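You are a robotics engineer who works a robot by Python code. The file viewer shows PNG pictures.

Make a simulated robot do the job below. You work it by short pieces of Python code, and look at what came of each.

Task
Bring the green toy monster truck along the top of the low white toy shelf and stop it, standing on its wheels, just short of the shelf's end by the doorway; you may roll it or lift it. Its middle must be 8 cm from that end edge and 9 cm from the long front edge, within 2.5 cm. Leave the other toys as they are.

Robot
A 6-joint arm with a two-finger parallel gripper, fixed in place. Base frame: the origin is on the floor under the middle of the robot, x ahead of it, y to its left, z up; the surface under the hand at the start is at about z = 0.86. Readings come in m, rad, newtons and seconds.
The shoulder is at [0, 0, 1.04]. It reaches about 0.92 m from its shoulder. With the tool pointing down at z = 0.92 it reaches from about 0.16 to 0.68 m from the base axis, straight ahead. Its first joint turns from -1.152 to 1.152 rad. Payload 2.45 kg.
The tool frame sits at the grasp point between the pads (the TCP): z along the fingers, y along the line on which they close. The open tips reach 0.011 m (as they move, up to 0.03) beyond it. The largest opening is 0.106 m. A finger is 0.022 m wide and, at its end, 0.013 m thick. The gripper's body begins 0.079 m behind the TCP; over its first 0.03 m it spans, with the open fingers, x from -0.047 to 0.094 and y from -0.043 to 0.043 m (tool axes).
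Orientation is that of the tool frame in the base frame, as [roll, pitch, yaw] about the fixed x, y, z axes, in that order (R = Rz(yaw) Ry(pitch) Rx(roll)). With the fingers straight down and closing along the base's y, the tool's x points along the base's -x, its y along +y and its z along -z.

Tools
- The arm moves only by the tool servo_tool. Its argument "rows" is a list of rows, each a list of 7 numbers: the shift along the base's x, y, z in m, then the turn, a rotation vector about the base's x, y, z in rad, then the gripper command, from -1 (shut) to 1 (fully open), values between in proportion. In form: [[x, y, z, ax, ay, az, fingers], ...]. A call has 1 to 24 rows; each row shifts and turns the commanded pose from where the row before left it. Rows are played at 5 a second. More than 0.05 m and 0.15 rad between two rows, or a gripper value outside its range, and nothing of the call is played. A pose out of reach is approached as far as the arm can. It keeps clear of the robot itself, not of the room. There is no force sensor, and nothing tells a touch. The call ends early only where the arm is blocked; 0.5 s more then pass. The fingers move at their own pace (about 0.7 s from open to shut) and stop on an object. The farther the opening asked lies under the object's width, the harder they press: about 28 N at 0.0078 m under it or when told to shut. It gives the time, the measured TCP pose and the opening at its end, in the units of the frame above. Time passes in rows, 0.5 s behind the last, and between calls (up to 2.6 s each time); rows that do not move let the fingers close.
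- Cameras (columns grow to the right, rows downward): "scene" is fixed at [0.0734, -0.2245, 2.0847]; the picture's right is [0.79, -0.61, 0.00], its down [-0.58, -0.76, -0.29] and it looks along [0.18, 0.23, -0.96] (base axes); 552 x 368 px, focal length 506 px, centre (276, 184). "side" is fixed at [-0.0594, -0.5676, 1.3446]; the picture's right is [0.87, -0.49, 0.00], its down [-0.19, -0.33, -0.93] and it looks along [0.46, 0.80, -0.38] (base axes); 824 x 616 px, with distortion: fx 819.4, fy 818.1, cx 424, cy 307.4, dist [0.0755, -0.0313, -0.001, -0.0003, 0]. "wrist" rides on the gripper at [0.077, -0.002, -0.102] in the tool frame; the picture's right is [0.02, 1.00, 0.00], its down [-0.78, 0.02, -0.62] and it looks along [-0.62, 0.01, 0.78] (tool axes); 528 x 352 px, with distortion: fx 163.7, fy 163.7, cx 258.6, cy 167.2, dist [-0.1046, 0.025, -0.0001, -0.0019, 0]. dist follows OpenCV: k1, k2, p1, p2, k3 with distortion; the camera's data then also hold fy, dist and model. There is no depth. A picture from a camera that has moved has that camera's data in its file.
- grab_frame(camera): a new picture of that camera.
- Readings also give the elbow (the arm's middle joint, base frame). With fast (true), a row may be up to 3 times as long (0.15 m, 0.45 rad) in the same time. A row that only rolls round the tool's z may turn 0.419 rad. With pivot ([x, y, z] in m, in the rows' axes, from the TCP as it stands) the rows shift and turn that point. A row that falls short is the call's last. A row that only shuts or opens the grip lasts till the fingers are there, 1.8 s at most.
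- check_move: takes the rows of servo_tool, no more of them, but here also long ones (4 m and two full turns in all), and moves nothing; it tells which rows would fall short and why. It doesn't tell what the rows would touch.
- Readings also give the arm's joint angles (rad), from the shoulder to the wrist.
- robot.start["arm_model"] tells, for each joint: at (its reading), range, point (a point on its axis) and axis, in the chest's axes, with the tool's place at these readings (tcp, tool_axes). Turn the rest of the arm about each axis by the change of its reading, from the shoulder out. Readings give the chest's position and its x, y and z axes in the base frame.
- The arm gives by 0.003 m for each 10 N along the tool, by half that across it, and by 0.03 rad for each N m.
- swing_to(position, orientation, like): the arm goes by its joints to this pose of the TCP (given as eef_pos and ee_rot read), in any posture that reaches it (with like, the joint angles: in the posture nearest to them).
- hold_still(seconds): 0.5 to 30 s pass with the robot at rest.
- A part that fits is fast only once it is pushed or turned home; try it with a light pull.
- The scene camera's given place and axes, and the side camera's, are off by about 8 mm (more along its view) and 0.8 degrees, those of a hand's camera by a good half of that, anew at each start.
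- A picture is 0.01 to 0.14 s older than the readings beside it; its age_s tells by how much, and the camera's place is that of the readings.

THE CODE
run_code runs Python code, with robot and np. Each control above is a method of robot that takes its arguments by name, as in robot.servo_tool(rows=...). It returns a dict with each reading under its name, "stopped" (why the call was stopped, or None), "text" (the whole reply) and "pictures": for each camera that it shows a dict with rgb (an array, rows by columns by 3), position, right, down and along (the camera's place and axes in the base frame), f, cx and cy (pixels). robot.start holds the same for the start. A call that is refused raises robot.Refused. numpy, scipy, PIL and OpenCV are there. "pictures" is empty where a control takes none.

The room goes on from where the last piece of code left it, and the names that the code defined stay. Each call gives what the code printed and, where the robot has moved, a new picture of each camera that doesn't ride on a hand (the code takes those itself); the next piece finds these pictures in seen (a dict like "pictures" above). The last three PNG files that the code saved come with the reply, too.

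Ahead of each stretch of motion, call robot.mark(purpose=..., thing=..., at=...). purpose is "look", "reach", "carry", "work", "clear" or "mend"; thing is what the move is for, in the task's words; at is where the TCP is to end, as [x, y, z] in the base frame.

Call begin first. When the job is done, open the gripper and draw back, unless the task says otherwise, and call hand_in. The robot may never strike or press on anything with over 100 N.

Request:
begin()

```text
The code runs in /workdir/runs/start0.
clock: 0.0
eef_pos: [0.3671, -0.1407, 1.1496]
ee_rot: [-3.141, 0.0, -3.141]
finger_gap: 0.1061
joint angles: [0.367, 0.016, 0.0, 1.487, 0.0, 1.571, -0.367]
elbow: [0.005, -0.0024, 1.3522]
chest position: [0.0004, 0.0002, 1.0395]
chest axes: [[1.0, 0.0, 0.0], [0.0, 1.0, 0.0], [0.0, 0.0, 1.0]]
at 0 s; pictures: scene, side
```

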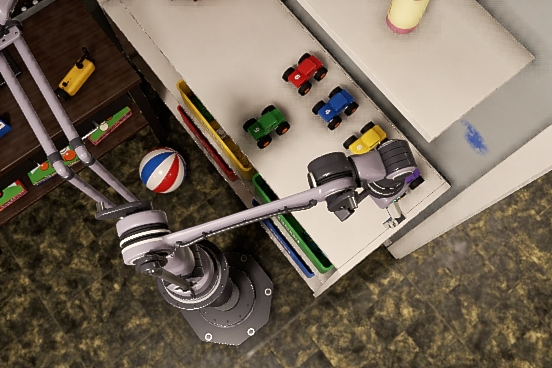

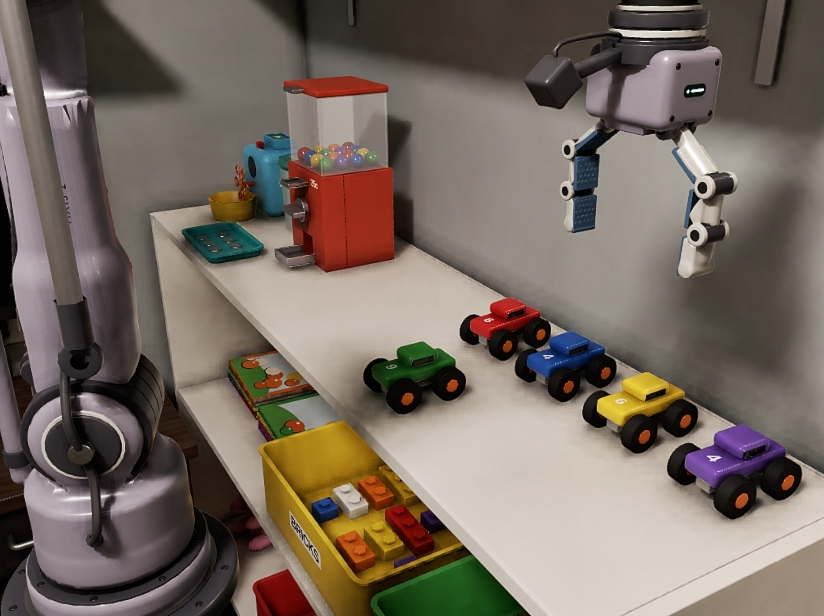

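```python
import numpy as np, cv2
from PIL import Image
print(robot.start.keys())
for k,v in robot.start.items():
    if k not in ('pictures','text'): print(k,v)
P0=robot.start['pictures']
for k,v in P0.items():
    print(k,{a:b for a,b in v.items() if a!='rgb'})
w=robot.grab_frame(camera='wrist')
W0=w['pictures']['wrist']
print({a:b for a,b in W0.items() if a!='rgb'})
def up(rgb,name,s=3,box=None):
    if box: rgb=rgb[box[1]:box[3],box[0]:box[2]]
    Image.fromarray(cv2.resize(np.ascontiguousarray(rgb),None,fx=s,fy=s,interpolation=cv2.INTER_CUBIC)).save(name)
up(P0['scene']['rgb'],'scene.png',3)
up(P0['side']['rgb'],'side.png',2)
up(W0['rgb'],'wrist.png',3)
```

```text
dict_keys(['stopped', 'text', 'clock', 'eef_pos', 'ee_rot', 'finger_gap', 'joint angles', 'elbow', 'chest position', 'chest axes', 'pictures', 'arm_model'])
stopped None
clock 0.0
eef_pos [0.3671, -0.1407, 1.1496]
ee_rot [-3.141, 0.0, -3.141]
finger_gap 0.1061
joint angles [0.367, 0.016, 0.0, 1.487, 0.0, 1.571, -0.367]
elbow [0.005, -0.0024, 1.3522]
chest position [0.0004, 0.0002, 1.0395]
chest axes [[1.0, 0.0, 0.0], [0.0, 1.0, 0.0], [0.0, 0.0, 1.0]]
arm_model {'at': [0.36722, 0.01623, 0.0, 1.48772, 0.0, 1.5708, -0.36722], 'range': [[-1.11701, 1.11701], [-0.90757, 1.46608], [0.0, 0.0], [0.48869, 2.9147], [-2.86234, 2.86234], [-2.00713, 2.00713], [-3.00197, 3.00197]], 'point': [[0.0, 0.0, -0.115], [0.0, 0.0, 0.0], [0.0014, -0.0005, 0.0936], [0.0047, -0.0018, 0.312], [0.2726, -0.1049, 0.3359], [0.3659, -0.1408, 0.3359], [0.3659, -0.1408, 0.2719]], 'axis': [[0.0, 0.0, -1.0], [0.0, 0.0, 0.0], [0.0, 0.0, 0.0], [0.0, 0.0, 0.0], [0.9333, -0.359, 0.0], [0.359, 0.9333, -0.0001], [0.0, -0.0001, -1.0]], 'slides': [False, False, False, False, False, False, False], 'tcp': [0.3659, -0.1408, 0.1099], 'tool_axes': [[-1.0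, 0.0, 0.0], [0.0, 1.0, -0.0001], [0.0, -0.0001, -1.0]]}
scene {'position': array([ 0.0734, -0.2245,  2.0847]), 'right': array([ 0.7918, -0.6108,  0.    ]), 'down': array([-0.5847, -0.758 , -0.2891]), 'along': array([ 0.1766,  0.2289, -0.9573]), 'f': 505.5, 'cx': 276.0, 'cy': 184.0, 'age_s': 0.1}
wrist {'position': array([ 0.2875, -0.1424,  1.2516]), 'right': array([-2.180e-02,  9.998e-01,  4.000e-04]), 'down': array([0.7824, 0.0168, 0.6226]), 'along': array([ 0.6225,  0.0139, -0.7826]), 'f': 163.7, 'cx': 258.6, 'cy': 167.2, 'fy': 163.7, 'dist': array([-1.046e-01,  2.500e-02, -1.000e-04, -1.900e-03,  0.000e+00]), 'model': 'radial', 'age_s': 0.083}
side {'position': array([-0.0594, -0.5676,  1.3446]), 'right': array([ 0.8693, -0.4943,  0.    ]), 'down': array([-0.1868, -0.3285, -0.9259]), 'along': array([ 0.4576,  0.8049, -0.3779]), 'f': 819.4, 'cx': 424.0, 'cy': 307.4, 'fy': 818.1, 'dist': array([ 0.0755, -0.0313, -0.001 , -0.0003,  0.    ]), 'model': 'radial', 'age_s': 0.091}
{'position': array([ 0.2875, -0.1424,  1.2516]), 'right': array([-2.180e-02,  9.998e-01,  4.000e-04]), 'down': array([0.7824, 0.0168, 0.6226]), 'along': array([ 0.6225,  0.0139, -0.7826]), 'f': 163.7, 'cx': 258.6, 'cy': 167.2, 'fy': 163.7, 'dist': array([-1.046e-01,  2.500e-02, -1.000e-04, -1.900e-03,  0.000e+00]), 'model': 'radial', 'age_s': 0.083}
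at 0 s; pictures: scene.png, side.png, wrist.png
```

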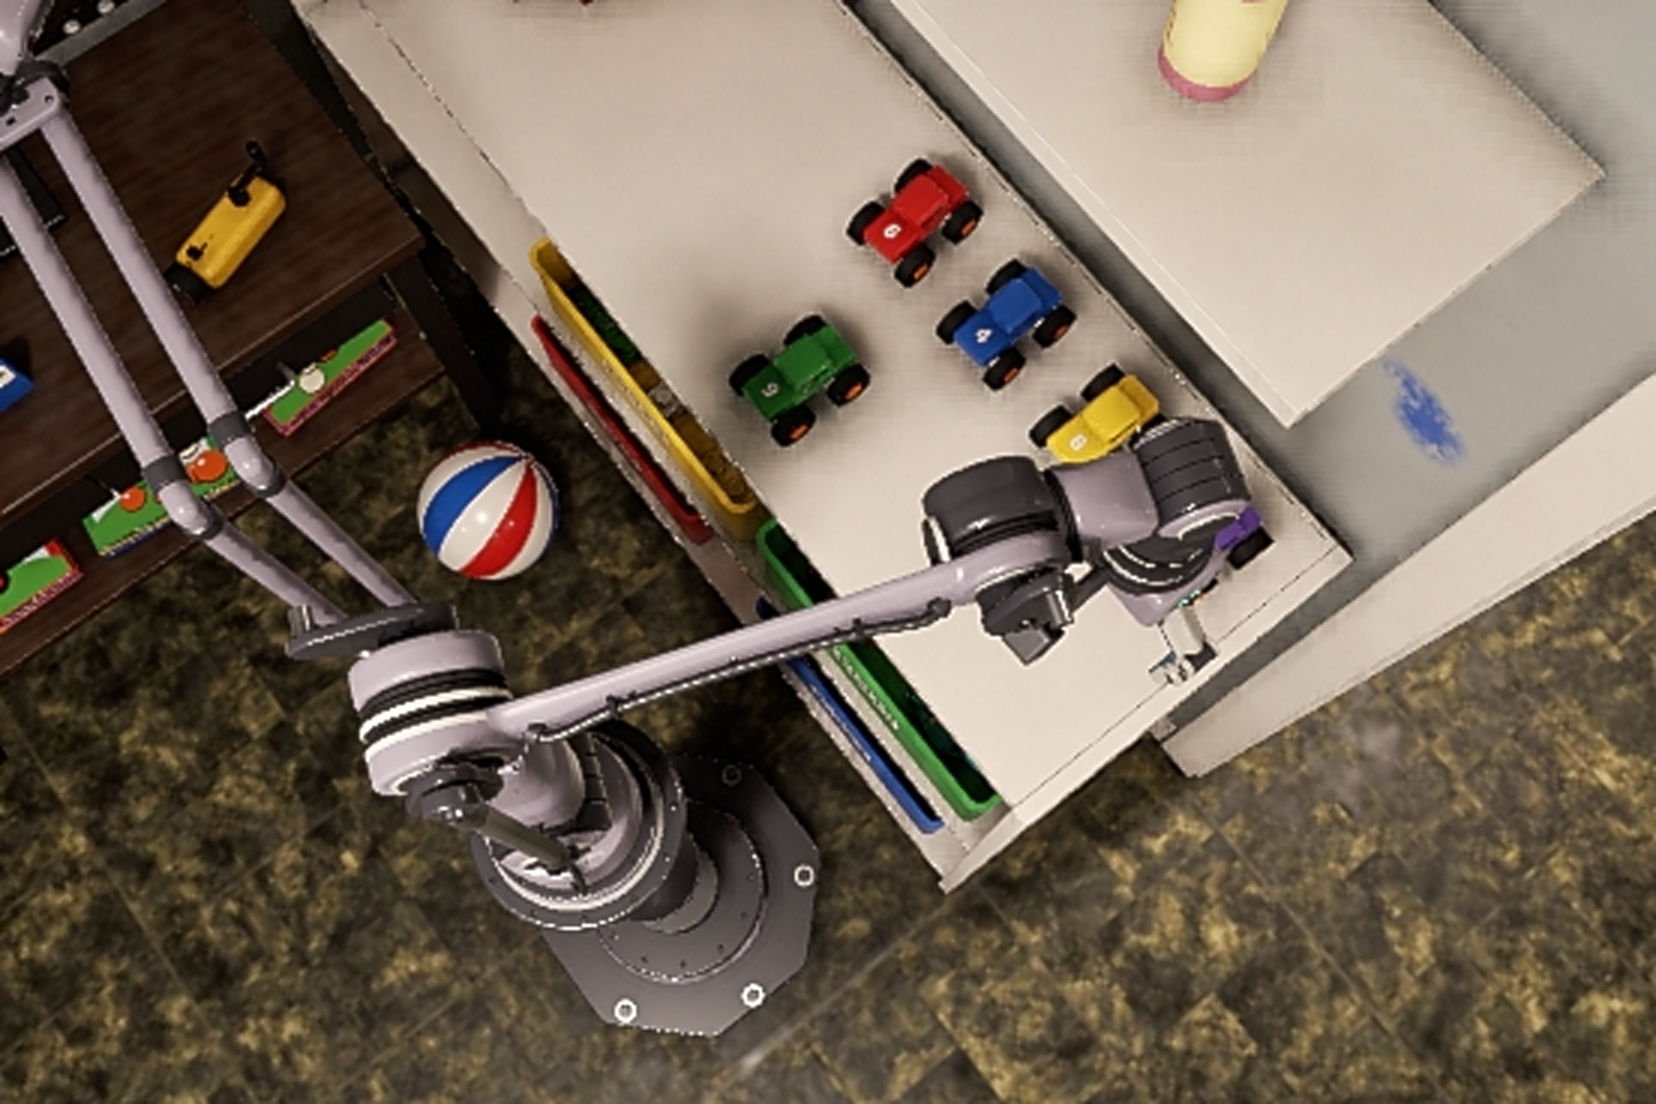

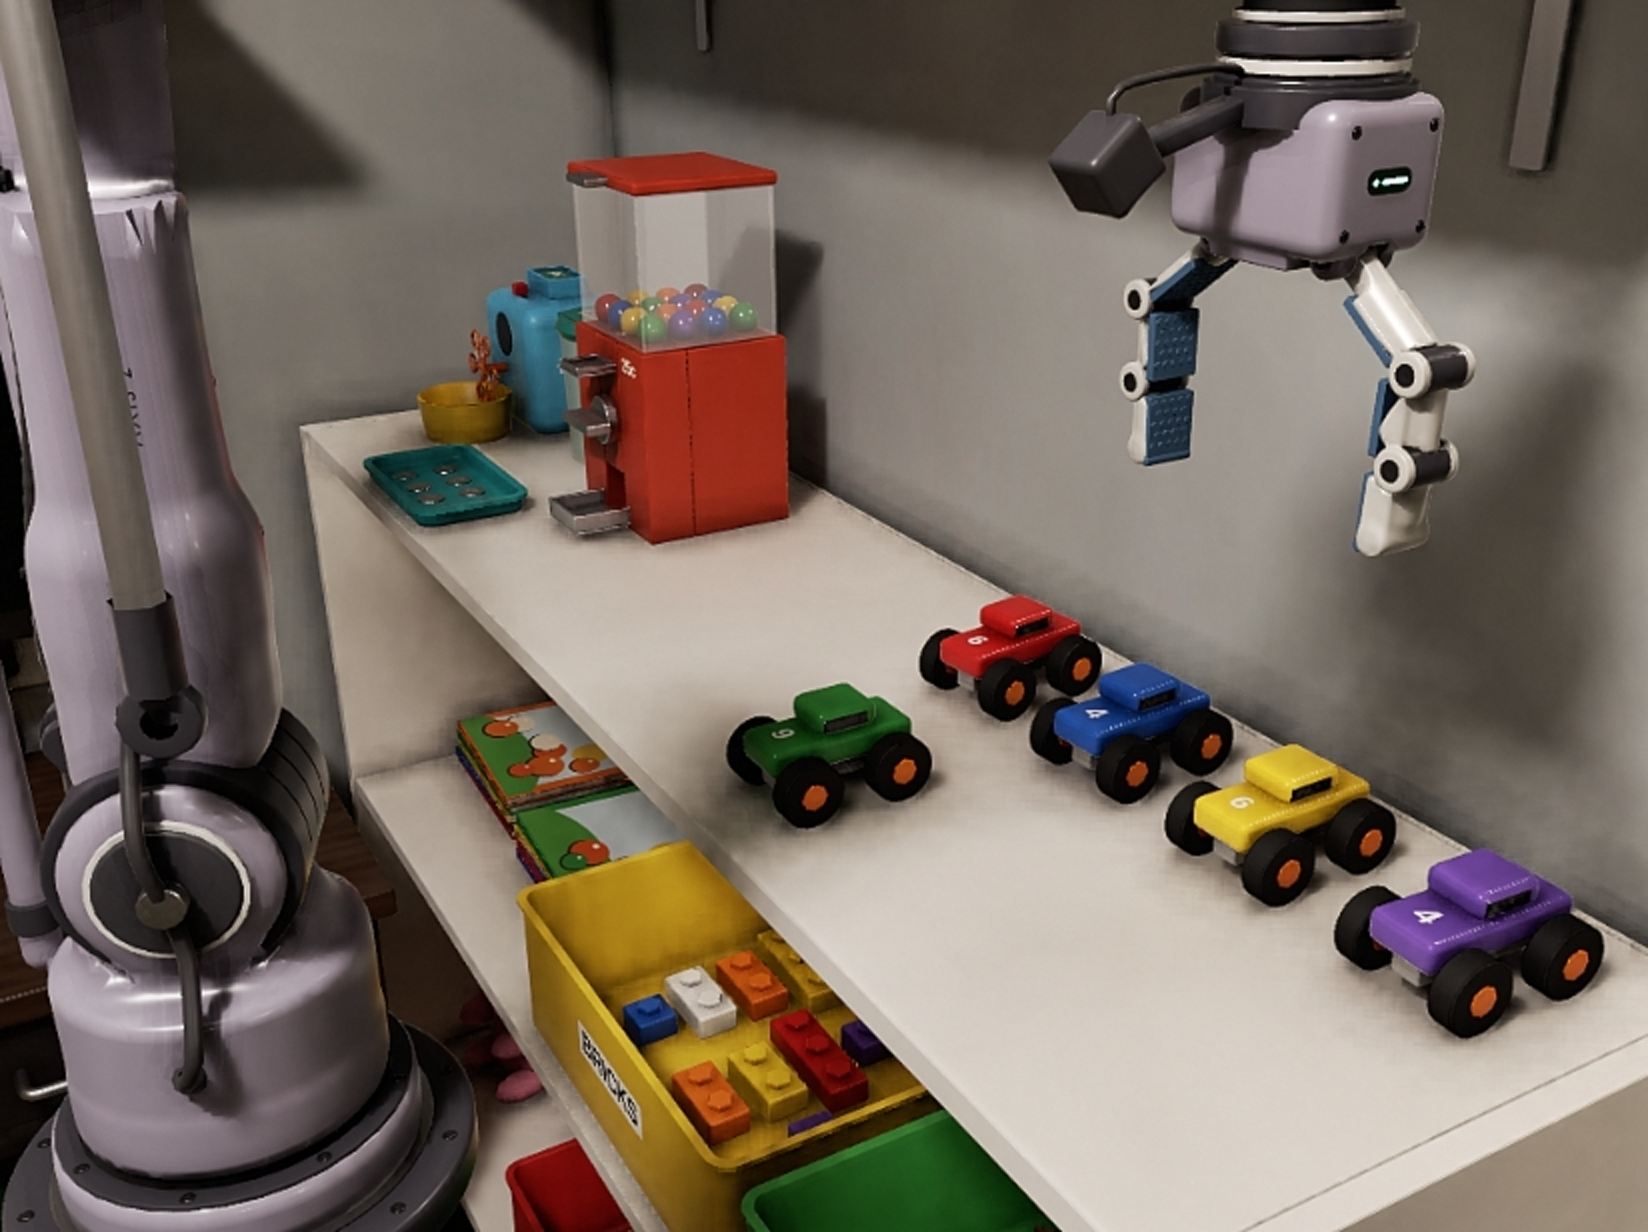

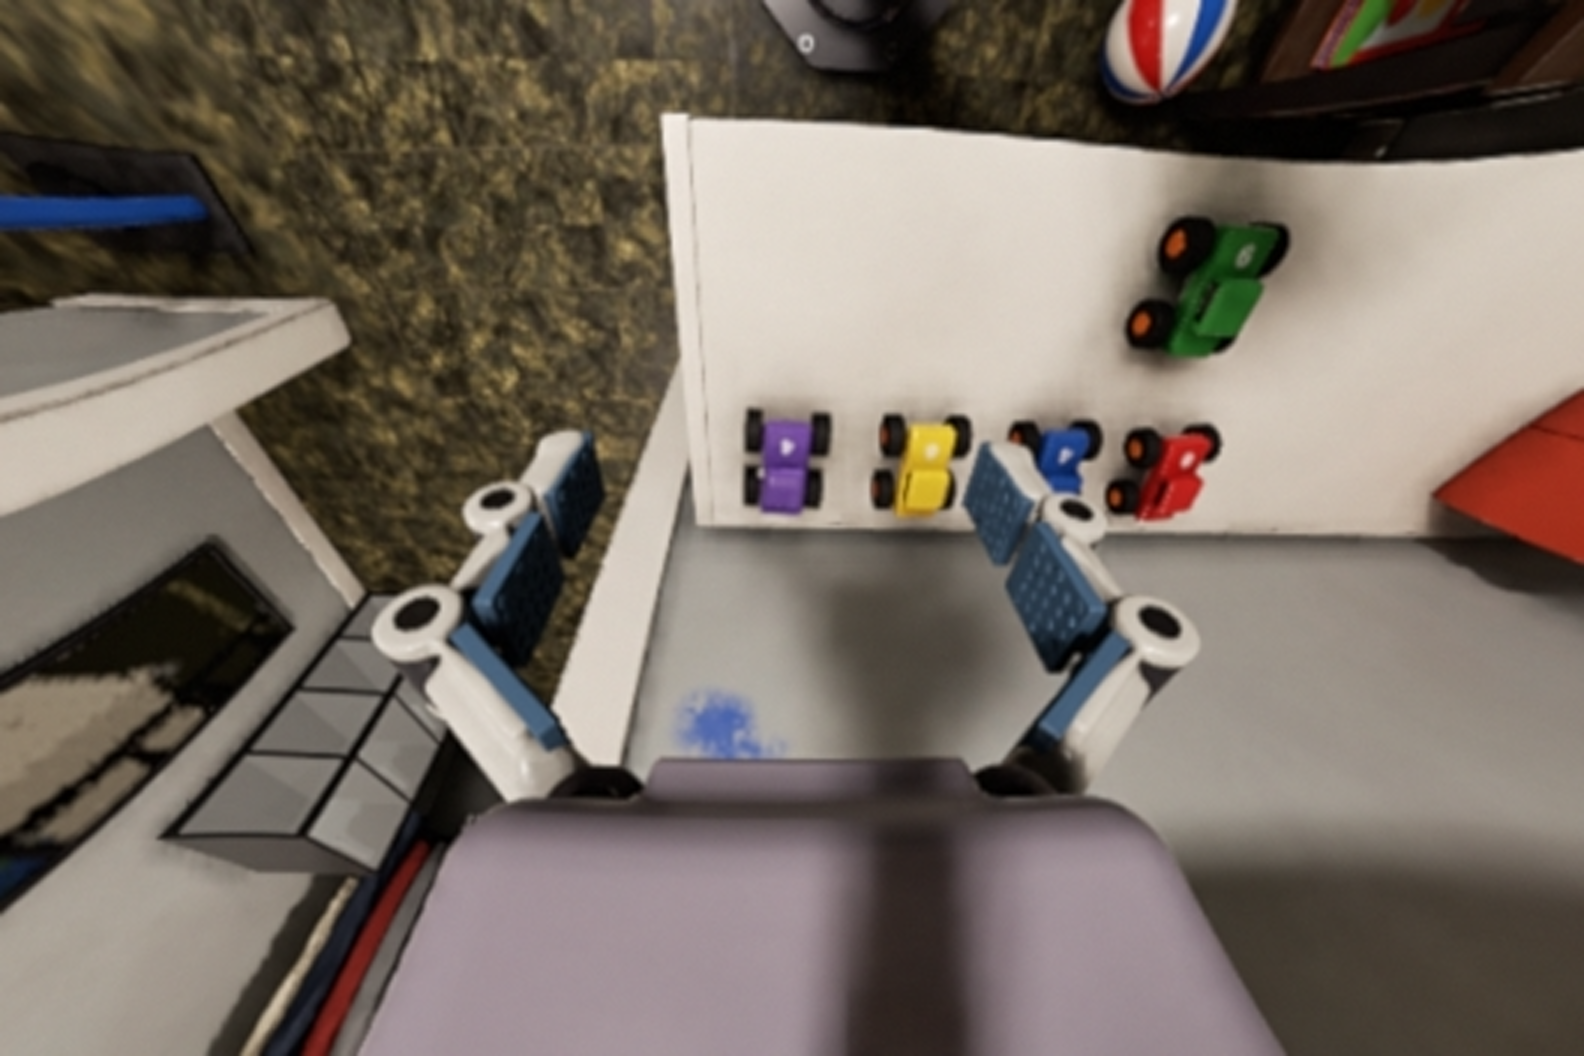

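```python
def K(c): return np.array([[c['f'],0,c['cx']],[0,c.get('fy',c['f']),c['cy']],[0,0,1.]])
def D(c): return np.array(c.get('dist',np.zeros(5)),float)
def Rm(c): 
    R=np.array([c['right'],c['down'],c['along']],float)
    U,_,V=np.linalg.svd(R); return U@V
def ray(c,uv):
    p=cv2.undistortPointsIter(np.array([[uv]],float),K(c),D(c),None,None,(cv2.TERM_CRITERIA_COUNT|cv2.TERM_CRITERIA_EPS,100,1e-9))[0,0]
    d=Rm(c).T@np.array([p[0],p[1],1]); return d/np.linalg.norm(d)
def onz(c,uv,z):
    d=ray(c,uv); o=np.array(c['position']); return o+d*(z-o[2])/d[2]
def proj(c,X):
    X=np.atleast_2d(X).astype(float)
    Xc=(X-np.array(c['position']))@Rm(c).T
    return cv2.projectPoints(Xc,np.zeros(3),np.zeros(3),K(c),D(c))[0][:,0]
def tri(obs):
    A=np.zeros((3,3));b=np.zeros(3)
    for c,uv in obs:
        d=ray(c,uv);M=np.eye(3)-np.outer(d,d);A+=M;b+=M@np.array(c['position'])
    X=np.linalg.solve(A,b)
    return X,[np.round(proj(c,X)[0]-uv,1) for c,uv in obs]
def zoom(rgb,name,box,s=10,step=10,gamma=1.0,pts=None):
    x0,y0,x1,y1=box
    im=np.ascontiguousarray(rgb[y0:y1,x0:x1])
    im=(255*(im/255.)**gamma).astype(np.uint8)
    im=cv2.resize(im,None,fx=s,fy=s,interpolation=cv2.INTER_CUBIC)
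    for x in range((x0//step+1)*step,x1,step):
        X=int((x-x0+.5)*s); cv2.line(im,(X,0),(X,12),(0,255,255),1); cv2.putText(im,str(x),(X-14,26),0,.45,(0,255,255),1)
        for y in range((y0//step+1)*step,y1,step):
            Y=int((y-y0+.5)*s); cv2.circle(im,(X,Y),1,(0,255,255),-1)
    for y in range((y0//step+1)*step,y1,step):
        Y=int((y-y0+.5)*s); cv2.line(im,(0,Y),(12,Y),(0,255,255),1); cv2.putText(im,str(y),(14,Y+4),0,.45,(0,255,255),1)
    if pts is not None:
        for p in pts: cv2.drawMarker(im,(int((p[0]-x0+.5)*s),int((p[1]-y0+.5)*s)),(255,0,255),cv2.MARKER_CROSS,10,1)
    Image.fromarray(im).save(name)
SC,SI=P0['scene'],P0['side']
zoom(SC['rgb'],'a.png',(230,90,305,160),14,gamma=.7)
zoom(SI['rgb'],'b.png',(350,330,480,425),10,gamma=.7)
zoom(W0['rgb'],'c.png',(365,60,440,130),14,gamma=.7)
```

```text
at 0 s; pictures: a.png, b.png, c.png
```

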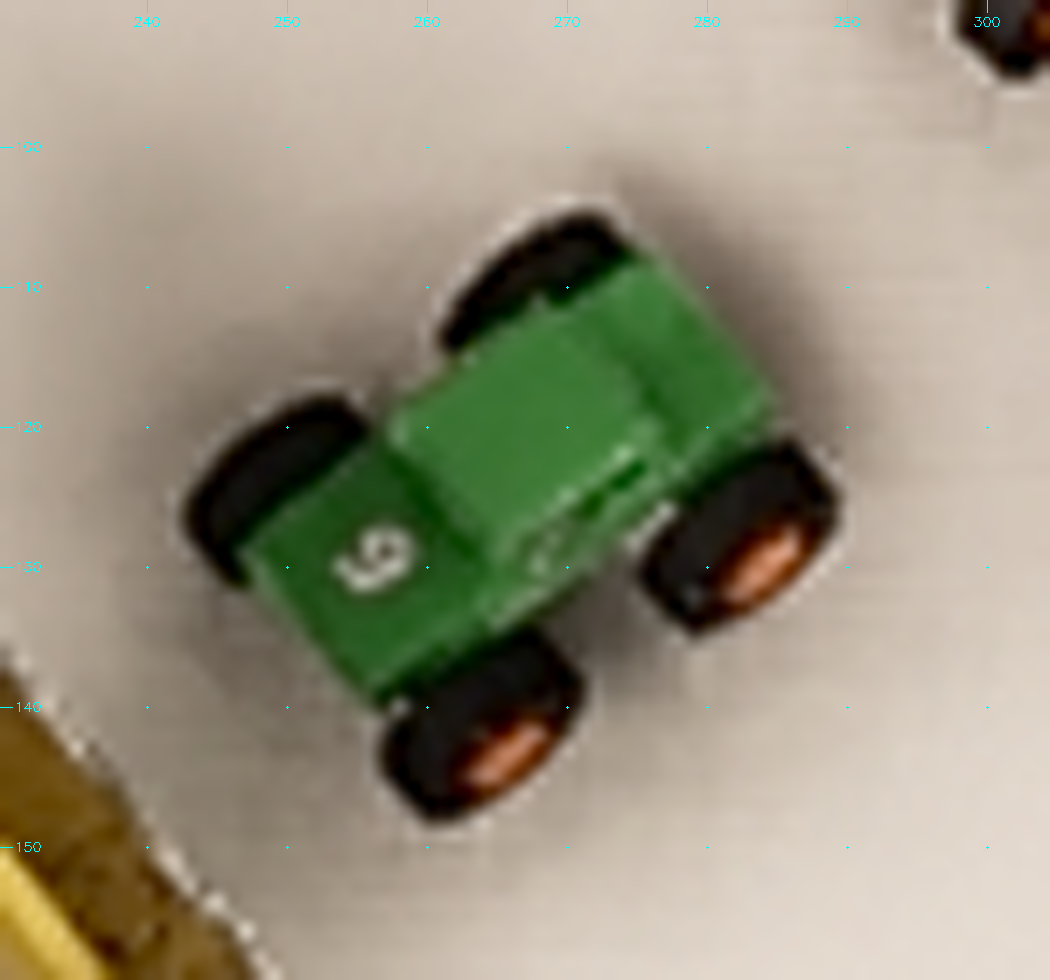

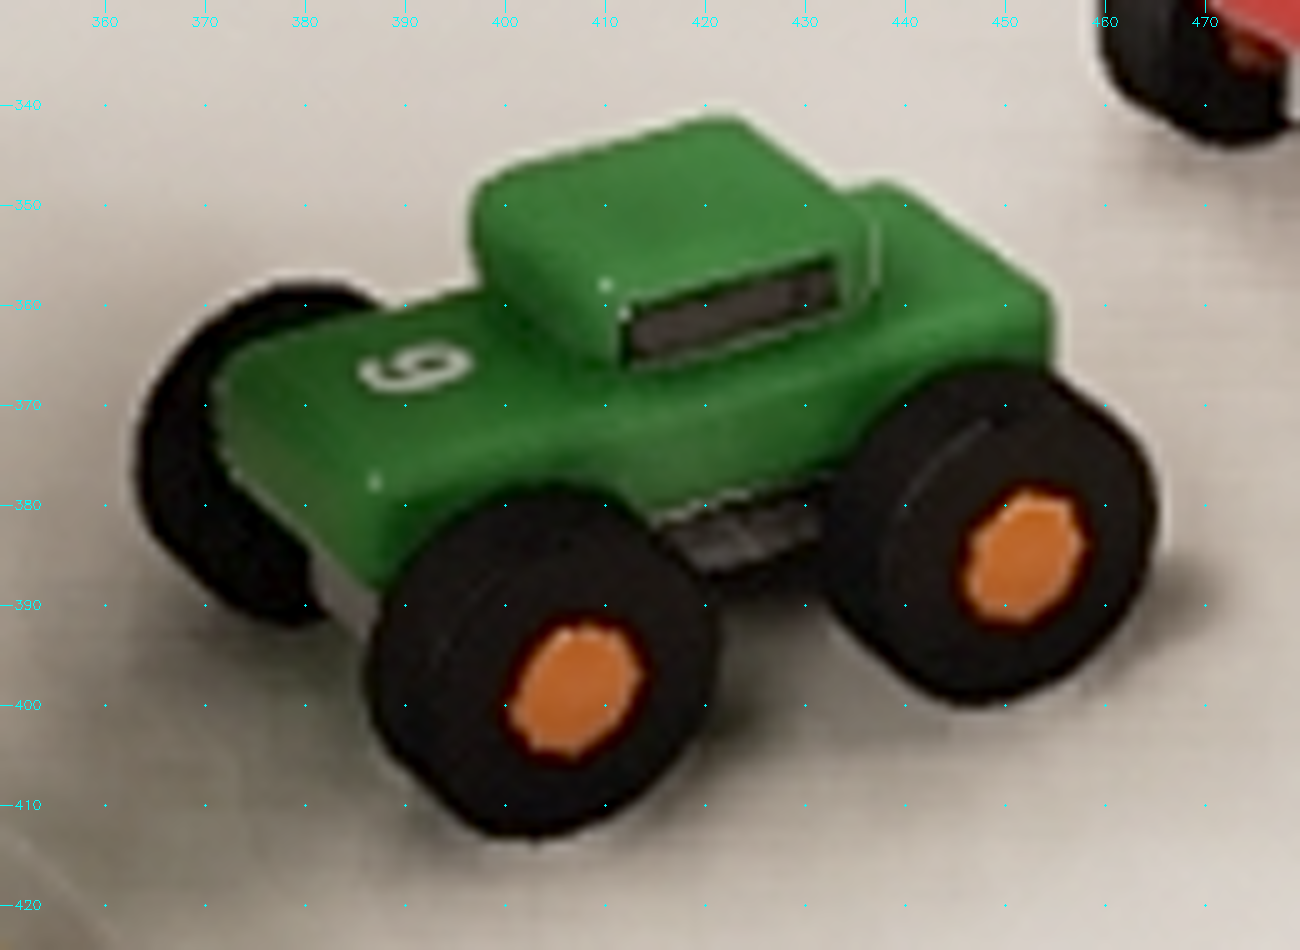

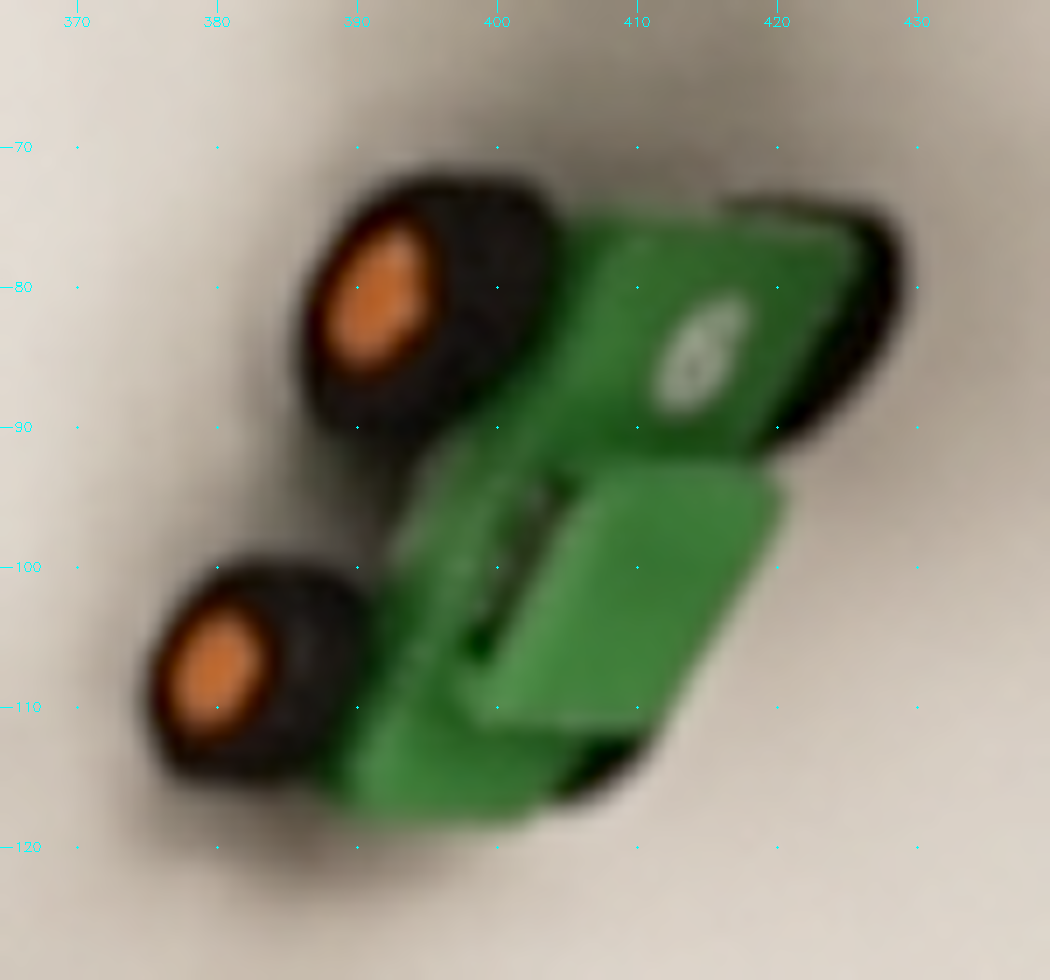

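```python
feat={'hubF':[(265.5,143.5),(407,398.4),(391.3,80.6)],
'hubR':[(283.8,129.7),(451.8,385),(379.8,107.2)],
'six':[(256.3,129.3),(391,366.2),(414.6,85)],
'cab':[(267.2,120.3),(415,350),(409.5,102)]}
for k,v in feat.items():
    print(k,tri(list(zip([SC,SI,W0],v))), tri(list(zip([SC,SI],v[:2])))[0], tri(list(zip([SI,W0],v[1:])))[0])
zoom(SC['rgb'],'a.png',(300,150,470,310),7,gamma=1.5)
zoom(SI['rgb'],'b.png',(500,400,824,616),4,step=20,gamma=1.3)
zoom(W0['rgb'],'c.png',(200,25,420,190),6,gamma=1.3)
```

```text
hubF (array([0.33540798, 0.1570076 , 0.88902808]), [array([0.4, 2.3]), array([3.9, 5.2]), array([6.2, 1. ])]) [0.33540488 0.16187061 0.89365529] [0.32782191 0.13779337 0.90314123]
hubR (array([0.39479868, 0.15723511, 0.89016716]), [array([0.6, 2.5]), array([3.3, 5.5]), array([5.8, 1.7])]) [0.39523756 0.16269759 0.89498764] [0.38150484 0.13081311 0.91031744]
six (array([0.33580234, 0.19499727, 0.91236491]), [array([0.3, 1.7]), array([4.4, 6. ]), array([7.2, 0.5])]) [0.33415982 0.19763798 0.91964493] [0.32886063 0.17580488 0.92509184]
cab (array([0.36762881, 0.19254695, 0.92615012]), [array([0. , 2.1]), array([5.2, 6.5]), array([7.4, 1.2])]) [0.36600122 0.1955502  0.93405053] [0.35698425 0.16830426 0.9421575 ]
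at 0 s; pictures: a.png, b.png, c.png
```

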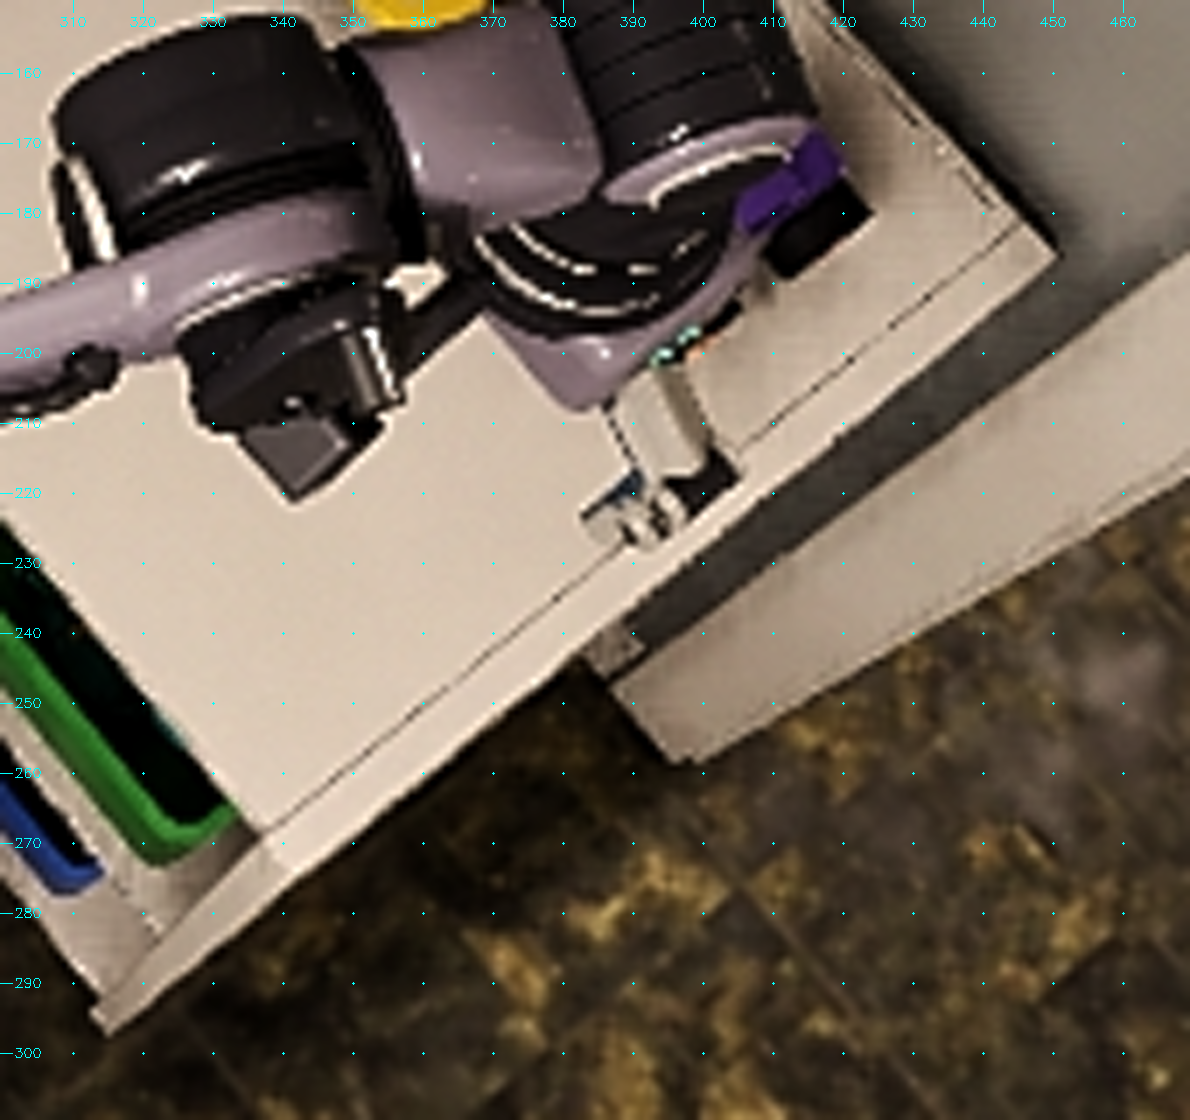

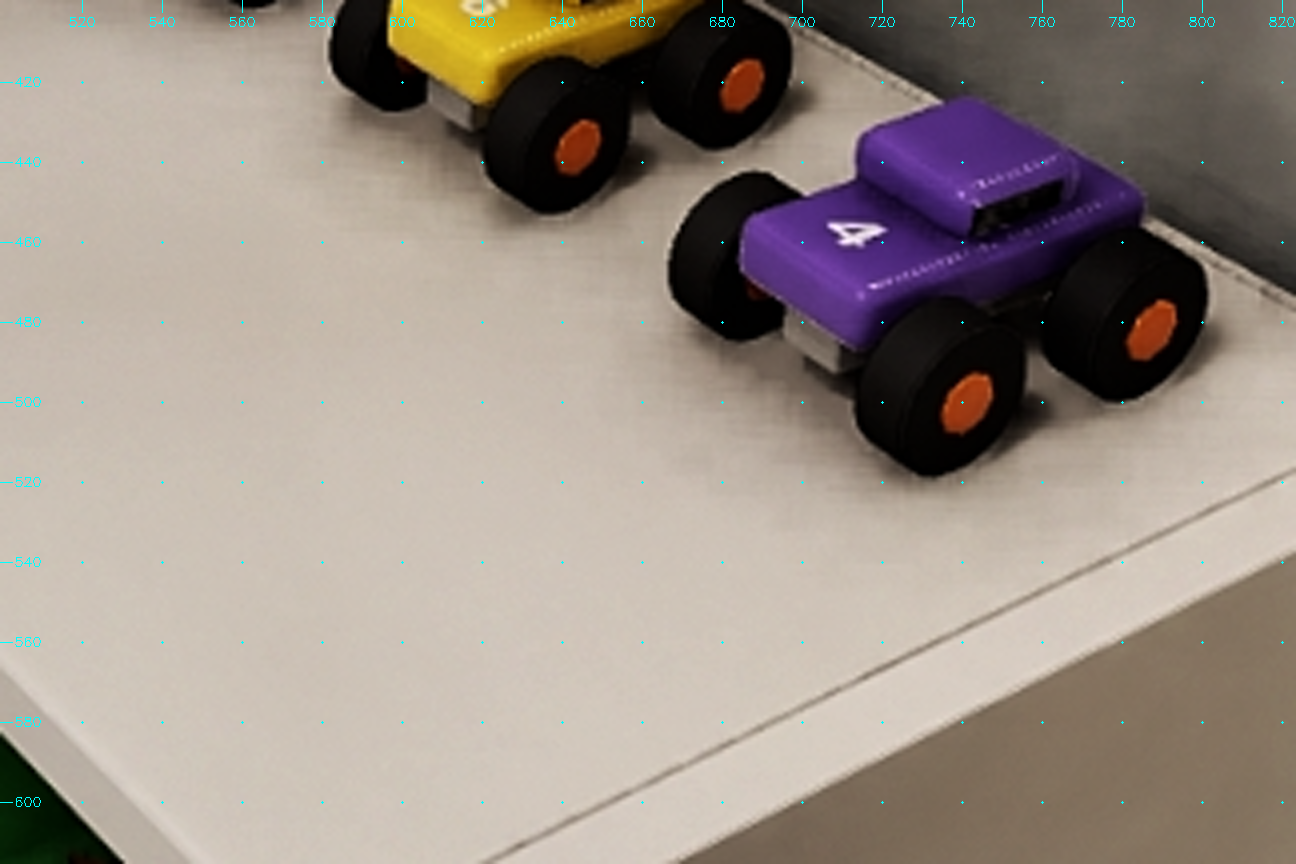

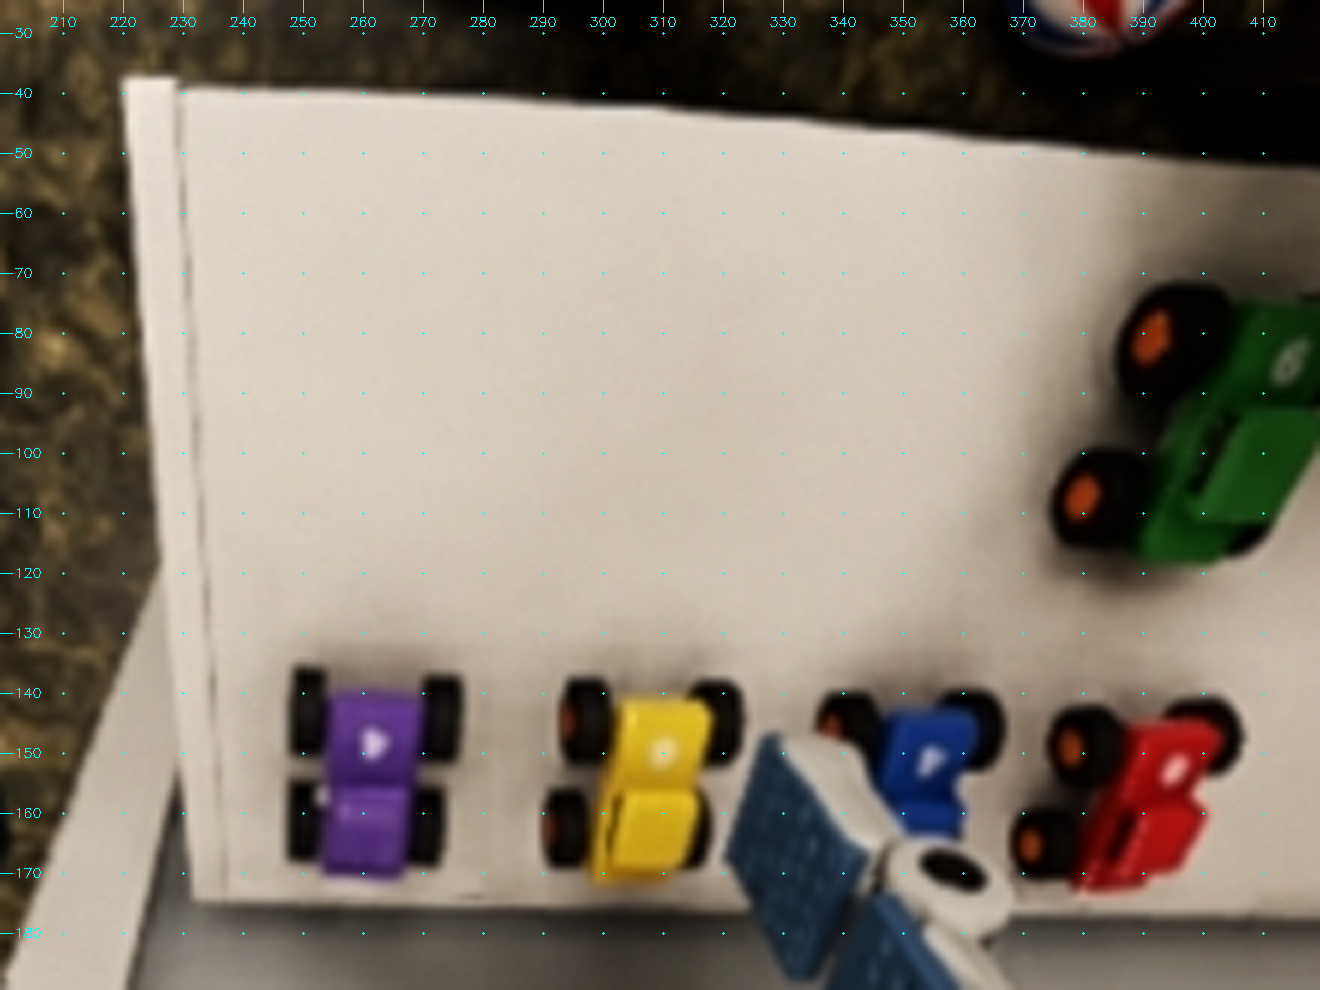

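```python
zoom(SC['rgb'],'a.png',(275,45,400,165),10,gamma=.9)
zoom(SI['rgb'],'b.png',(450,285,710,460),5,step=10,gamma=.9)
zoom(SI['rgb'],'c.png',(510,0,760,290),4,step=10,gamma=.8,pts=proj(SI,[[0.3671,-0.1407,1.1496],[0.3671,-0.1407+.053,1.1496-.011],[0.3671,-0.1407-.053,1.1496-.011],W0['position']]))
for c,n in ((SC,'scene'),(SI,'side'),(W0,'wrist')):
    rgb=c['rgb']; hsv=cv2.cvtColor(rgb,cv2.COLOR_RGB2HSV)
    m=((hsv[...,0]>=4)&(hsv[...,0]<=14)&(hsv[...,1]>140)&(hsv[...,2]>90)).astype(np.uint8)
    nn,l,st,ce=cv2.connectedComponentsWithStats(m)
    print(n,[(tuple(np.round(ce[i],1).tolist()),int(st[i,4])) for i in range(1,nn) if 5<st[i,4]<250])
```

```text
scene [((322.7, 75.6), 10), ((307.0, 89.5), 6), ((336.3, 124.6), 7), ((107.8, 129.5), 16), ((284.4, 130.3), 13), ((265.7, 143.5), 10), ((68.9, 155.0), 103), ((43.8, 165.7), 44), ((19.2, 184.0), 6)]
side [((239.8, 177.2), 78), ((246.7, 184.7), 7), ((292.0, 195.1), 65), ((244.1, 191.7), 19), ((297.0, 234.6), 159), ((540.5, 334.0), 71), ((507.0, 346.0), 72), ((269.6, 352.5), 13), ((253.6, 355.5), 42), ((250.3, 363.6), 98), ((232.8, 367.8), 16), ((605.1, 372.5), 80), ((270.5, 381.4), 245), ((288.5, 387.1), 222), ((451.9, 385.2), 102), ((568.2, 386.4), 87), ((244.4, 387.0), 12), ((407.0, 398.4), 110), ((251.9, 398.4), 17), ((685.1, 420.8), 102), ((295.3, 425.2), 142), ((644.1, 436.1), 108), ((787.6, 482.1), 126), ((741.3, 500.3), 140), ((395.7, 511.8), 104)]
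wrist [((452.0, 18.0), 9), ((391.7, 80.7), 36), ((379.9, 107.4), 27), ((378.0, 149.3), 13), ((371.2, 165.5), 10)]
at 0 s; pictures: a.png, b.png, c.png
```

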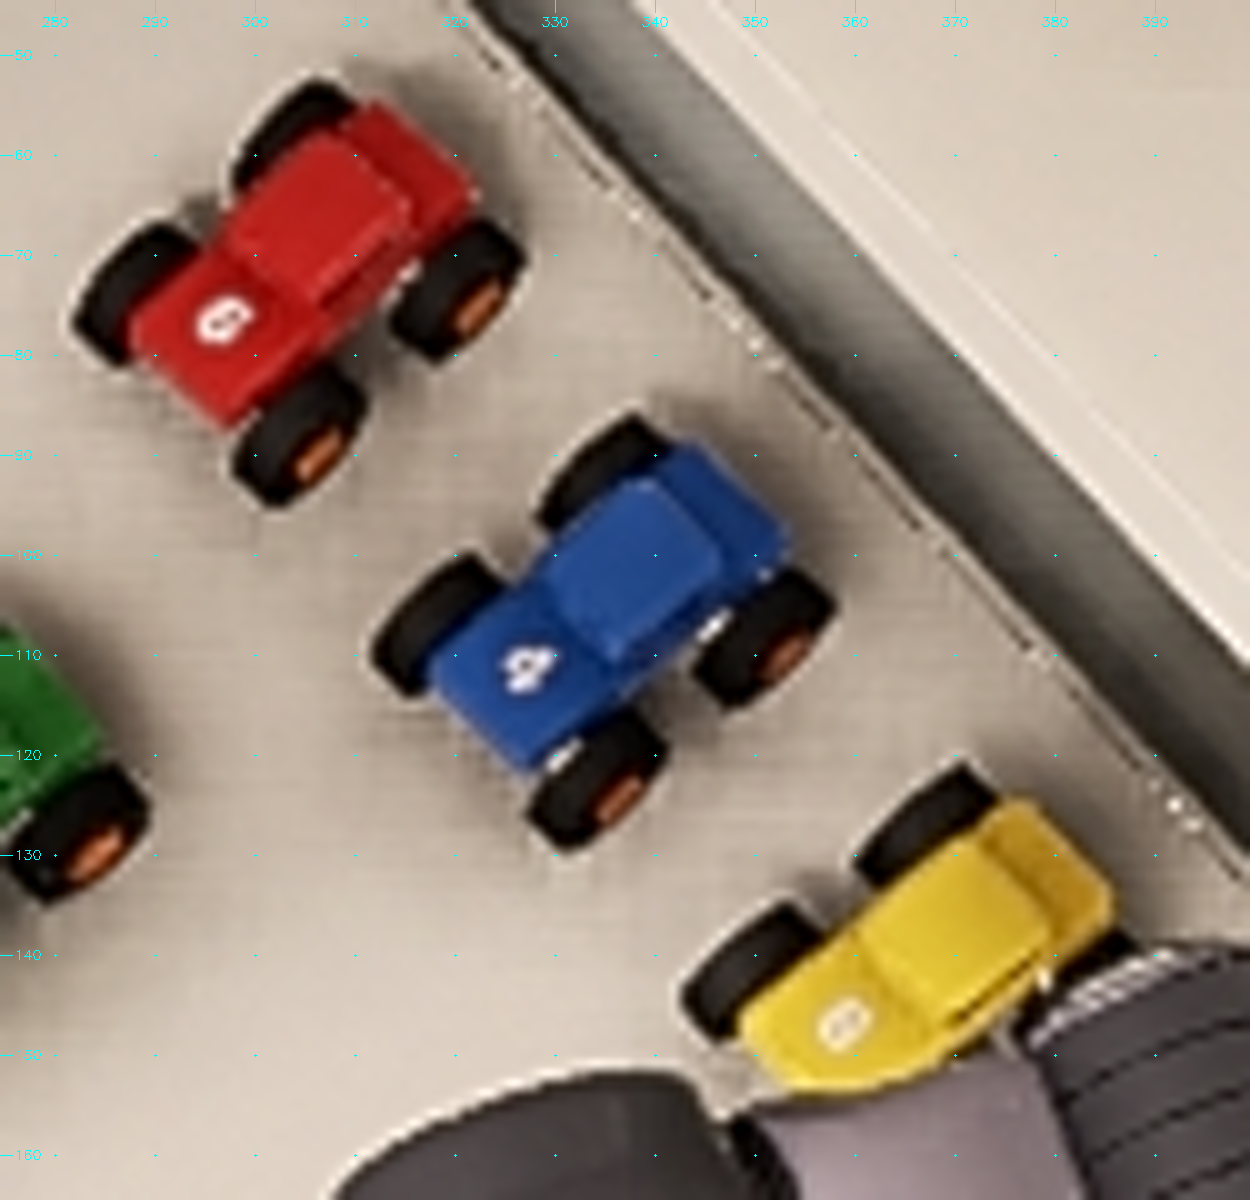

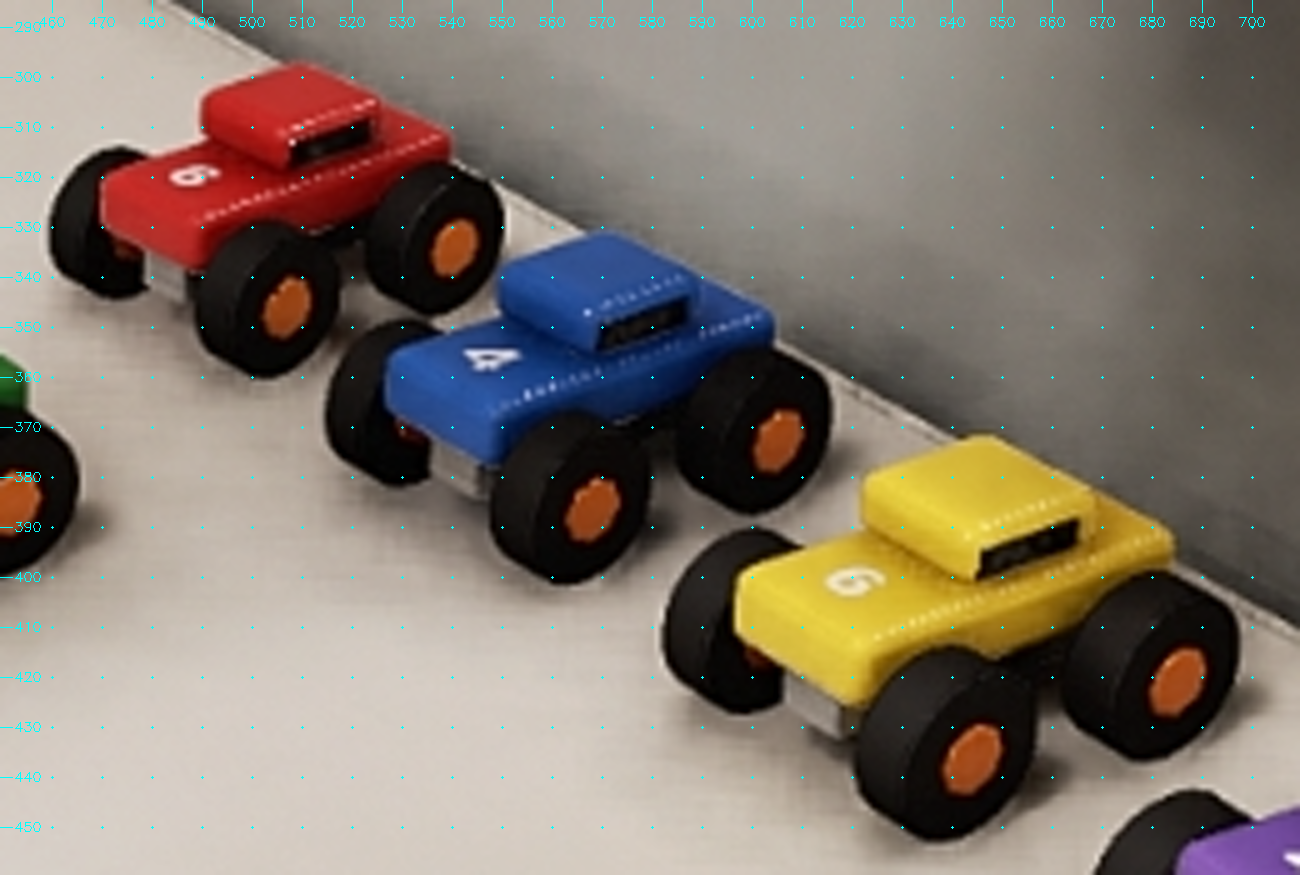

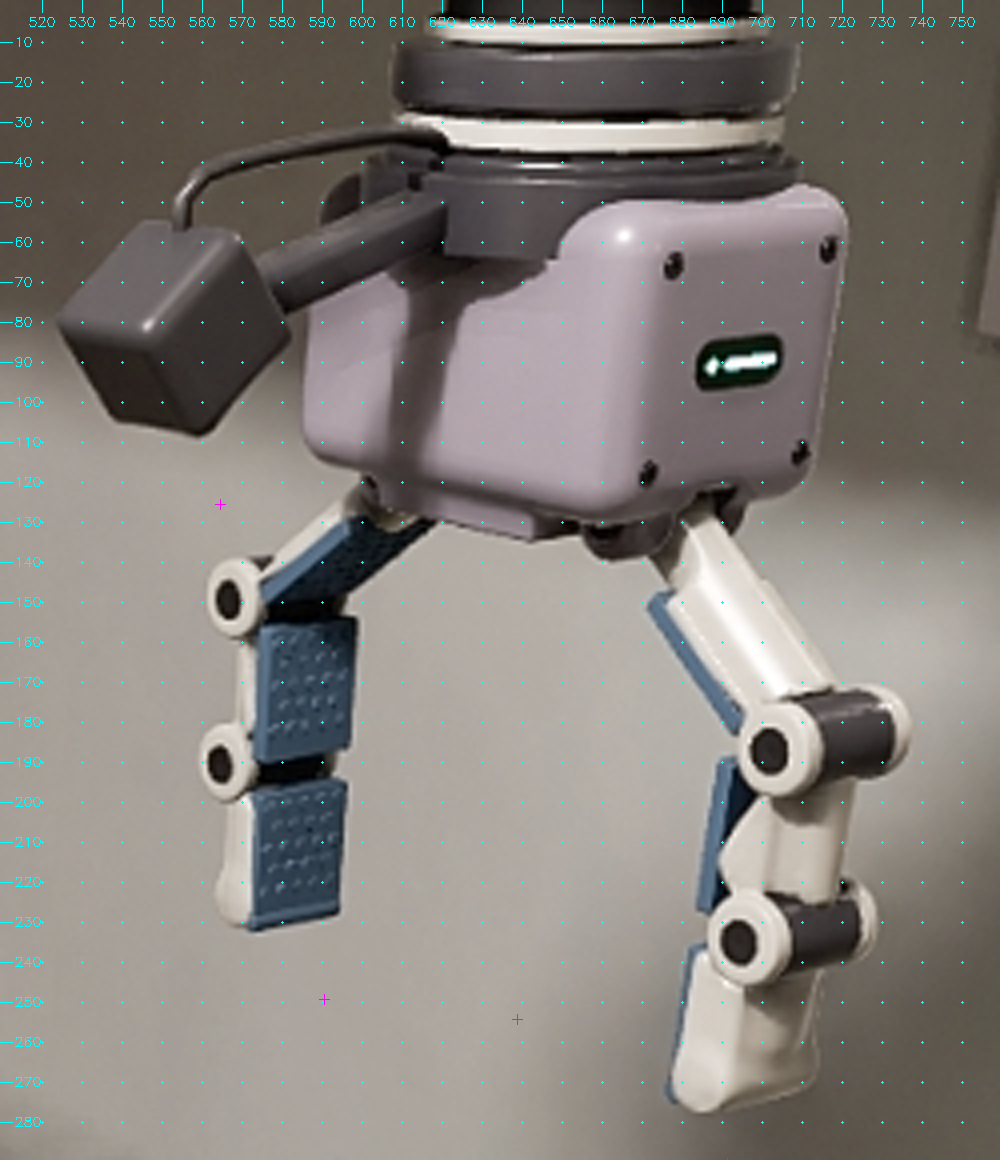

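```python
zoom(W0['rgb'],'a.png',(115,130,225,235),10,gamma=.8)
zoom(W0['rgb'],'b.png',(305,130,415,235),10,gamma=.8)
zoom(SC['rgb'],'c.png',(365,185,425,240),16,step=5,gamma=1.2,pts=proj(SC,[[0.3671,-0.1407,1.1496],[0.3671-.011,-0.1407-.053,1.1496-.011],[0.3671+.011,-0.1407-.053,1.1496-.011]]))
```

```text
at 0 s; pictures: a.png, b.png, c.png
```

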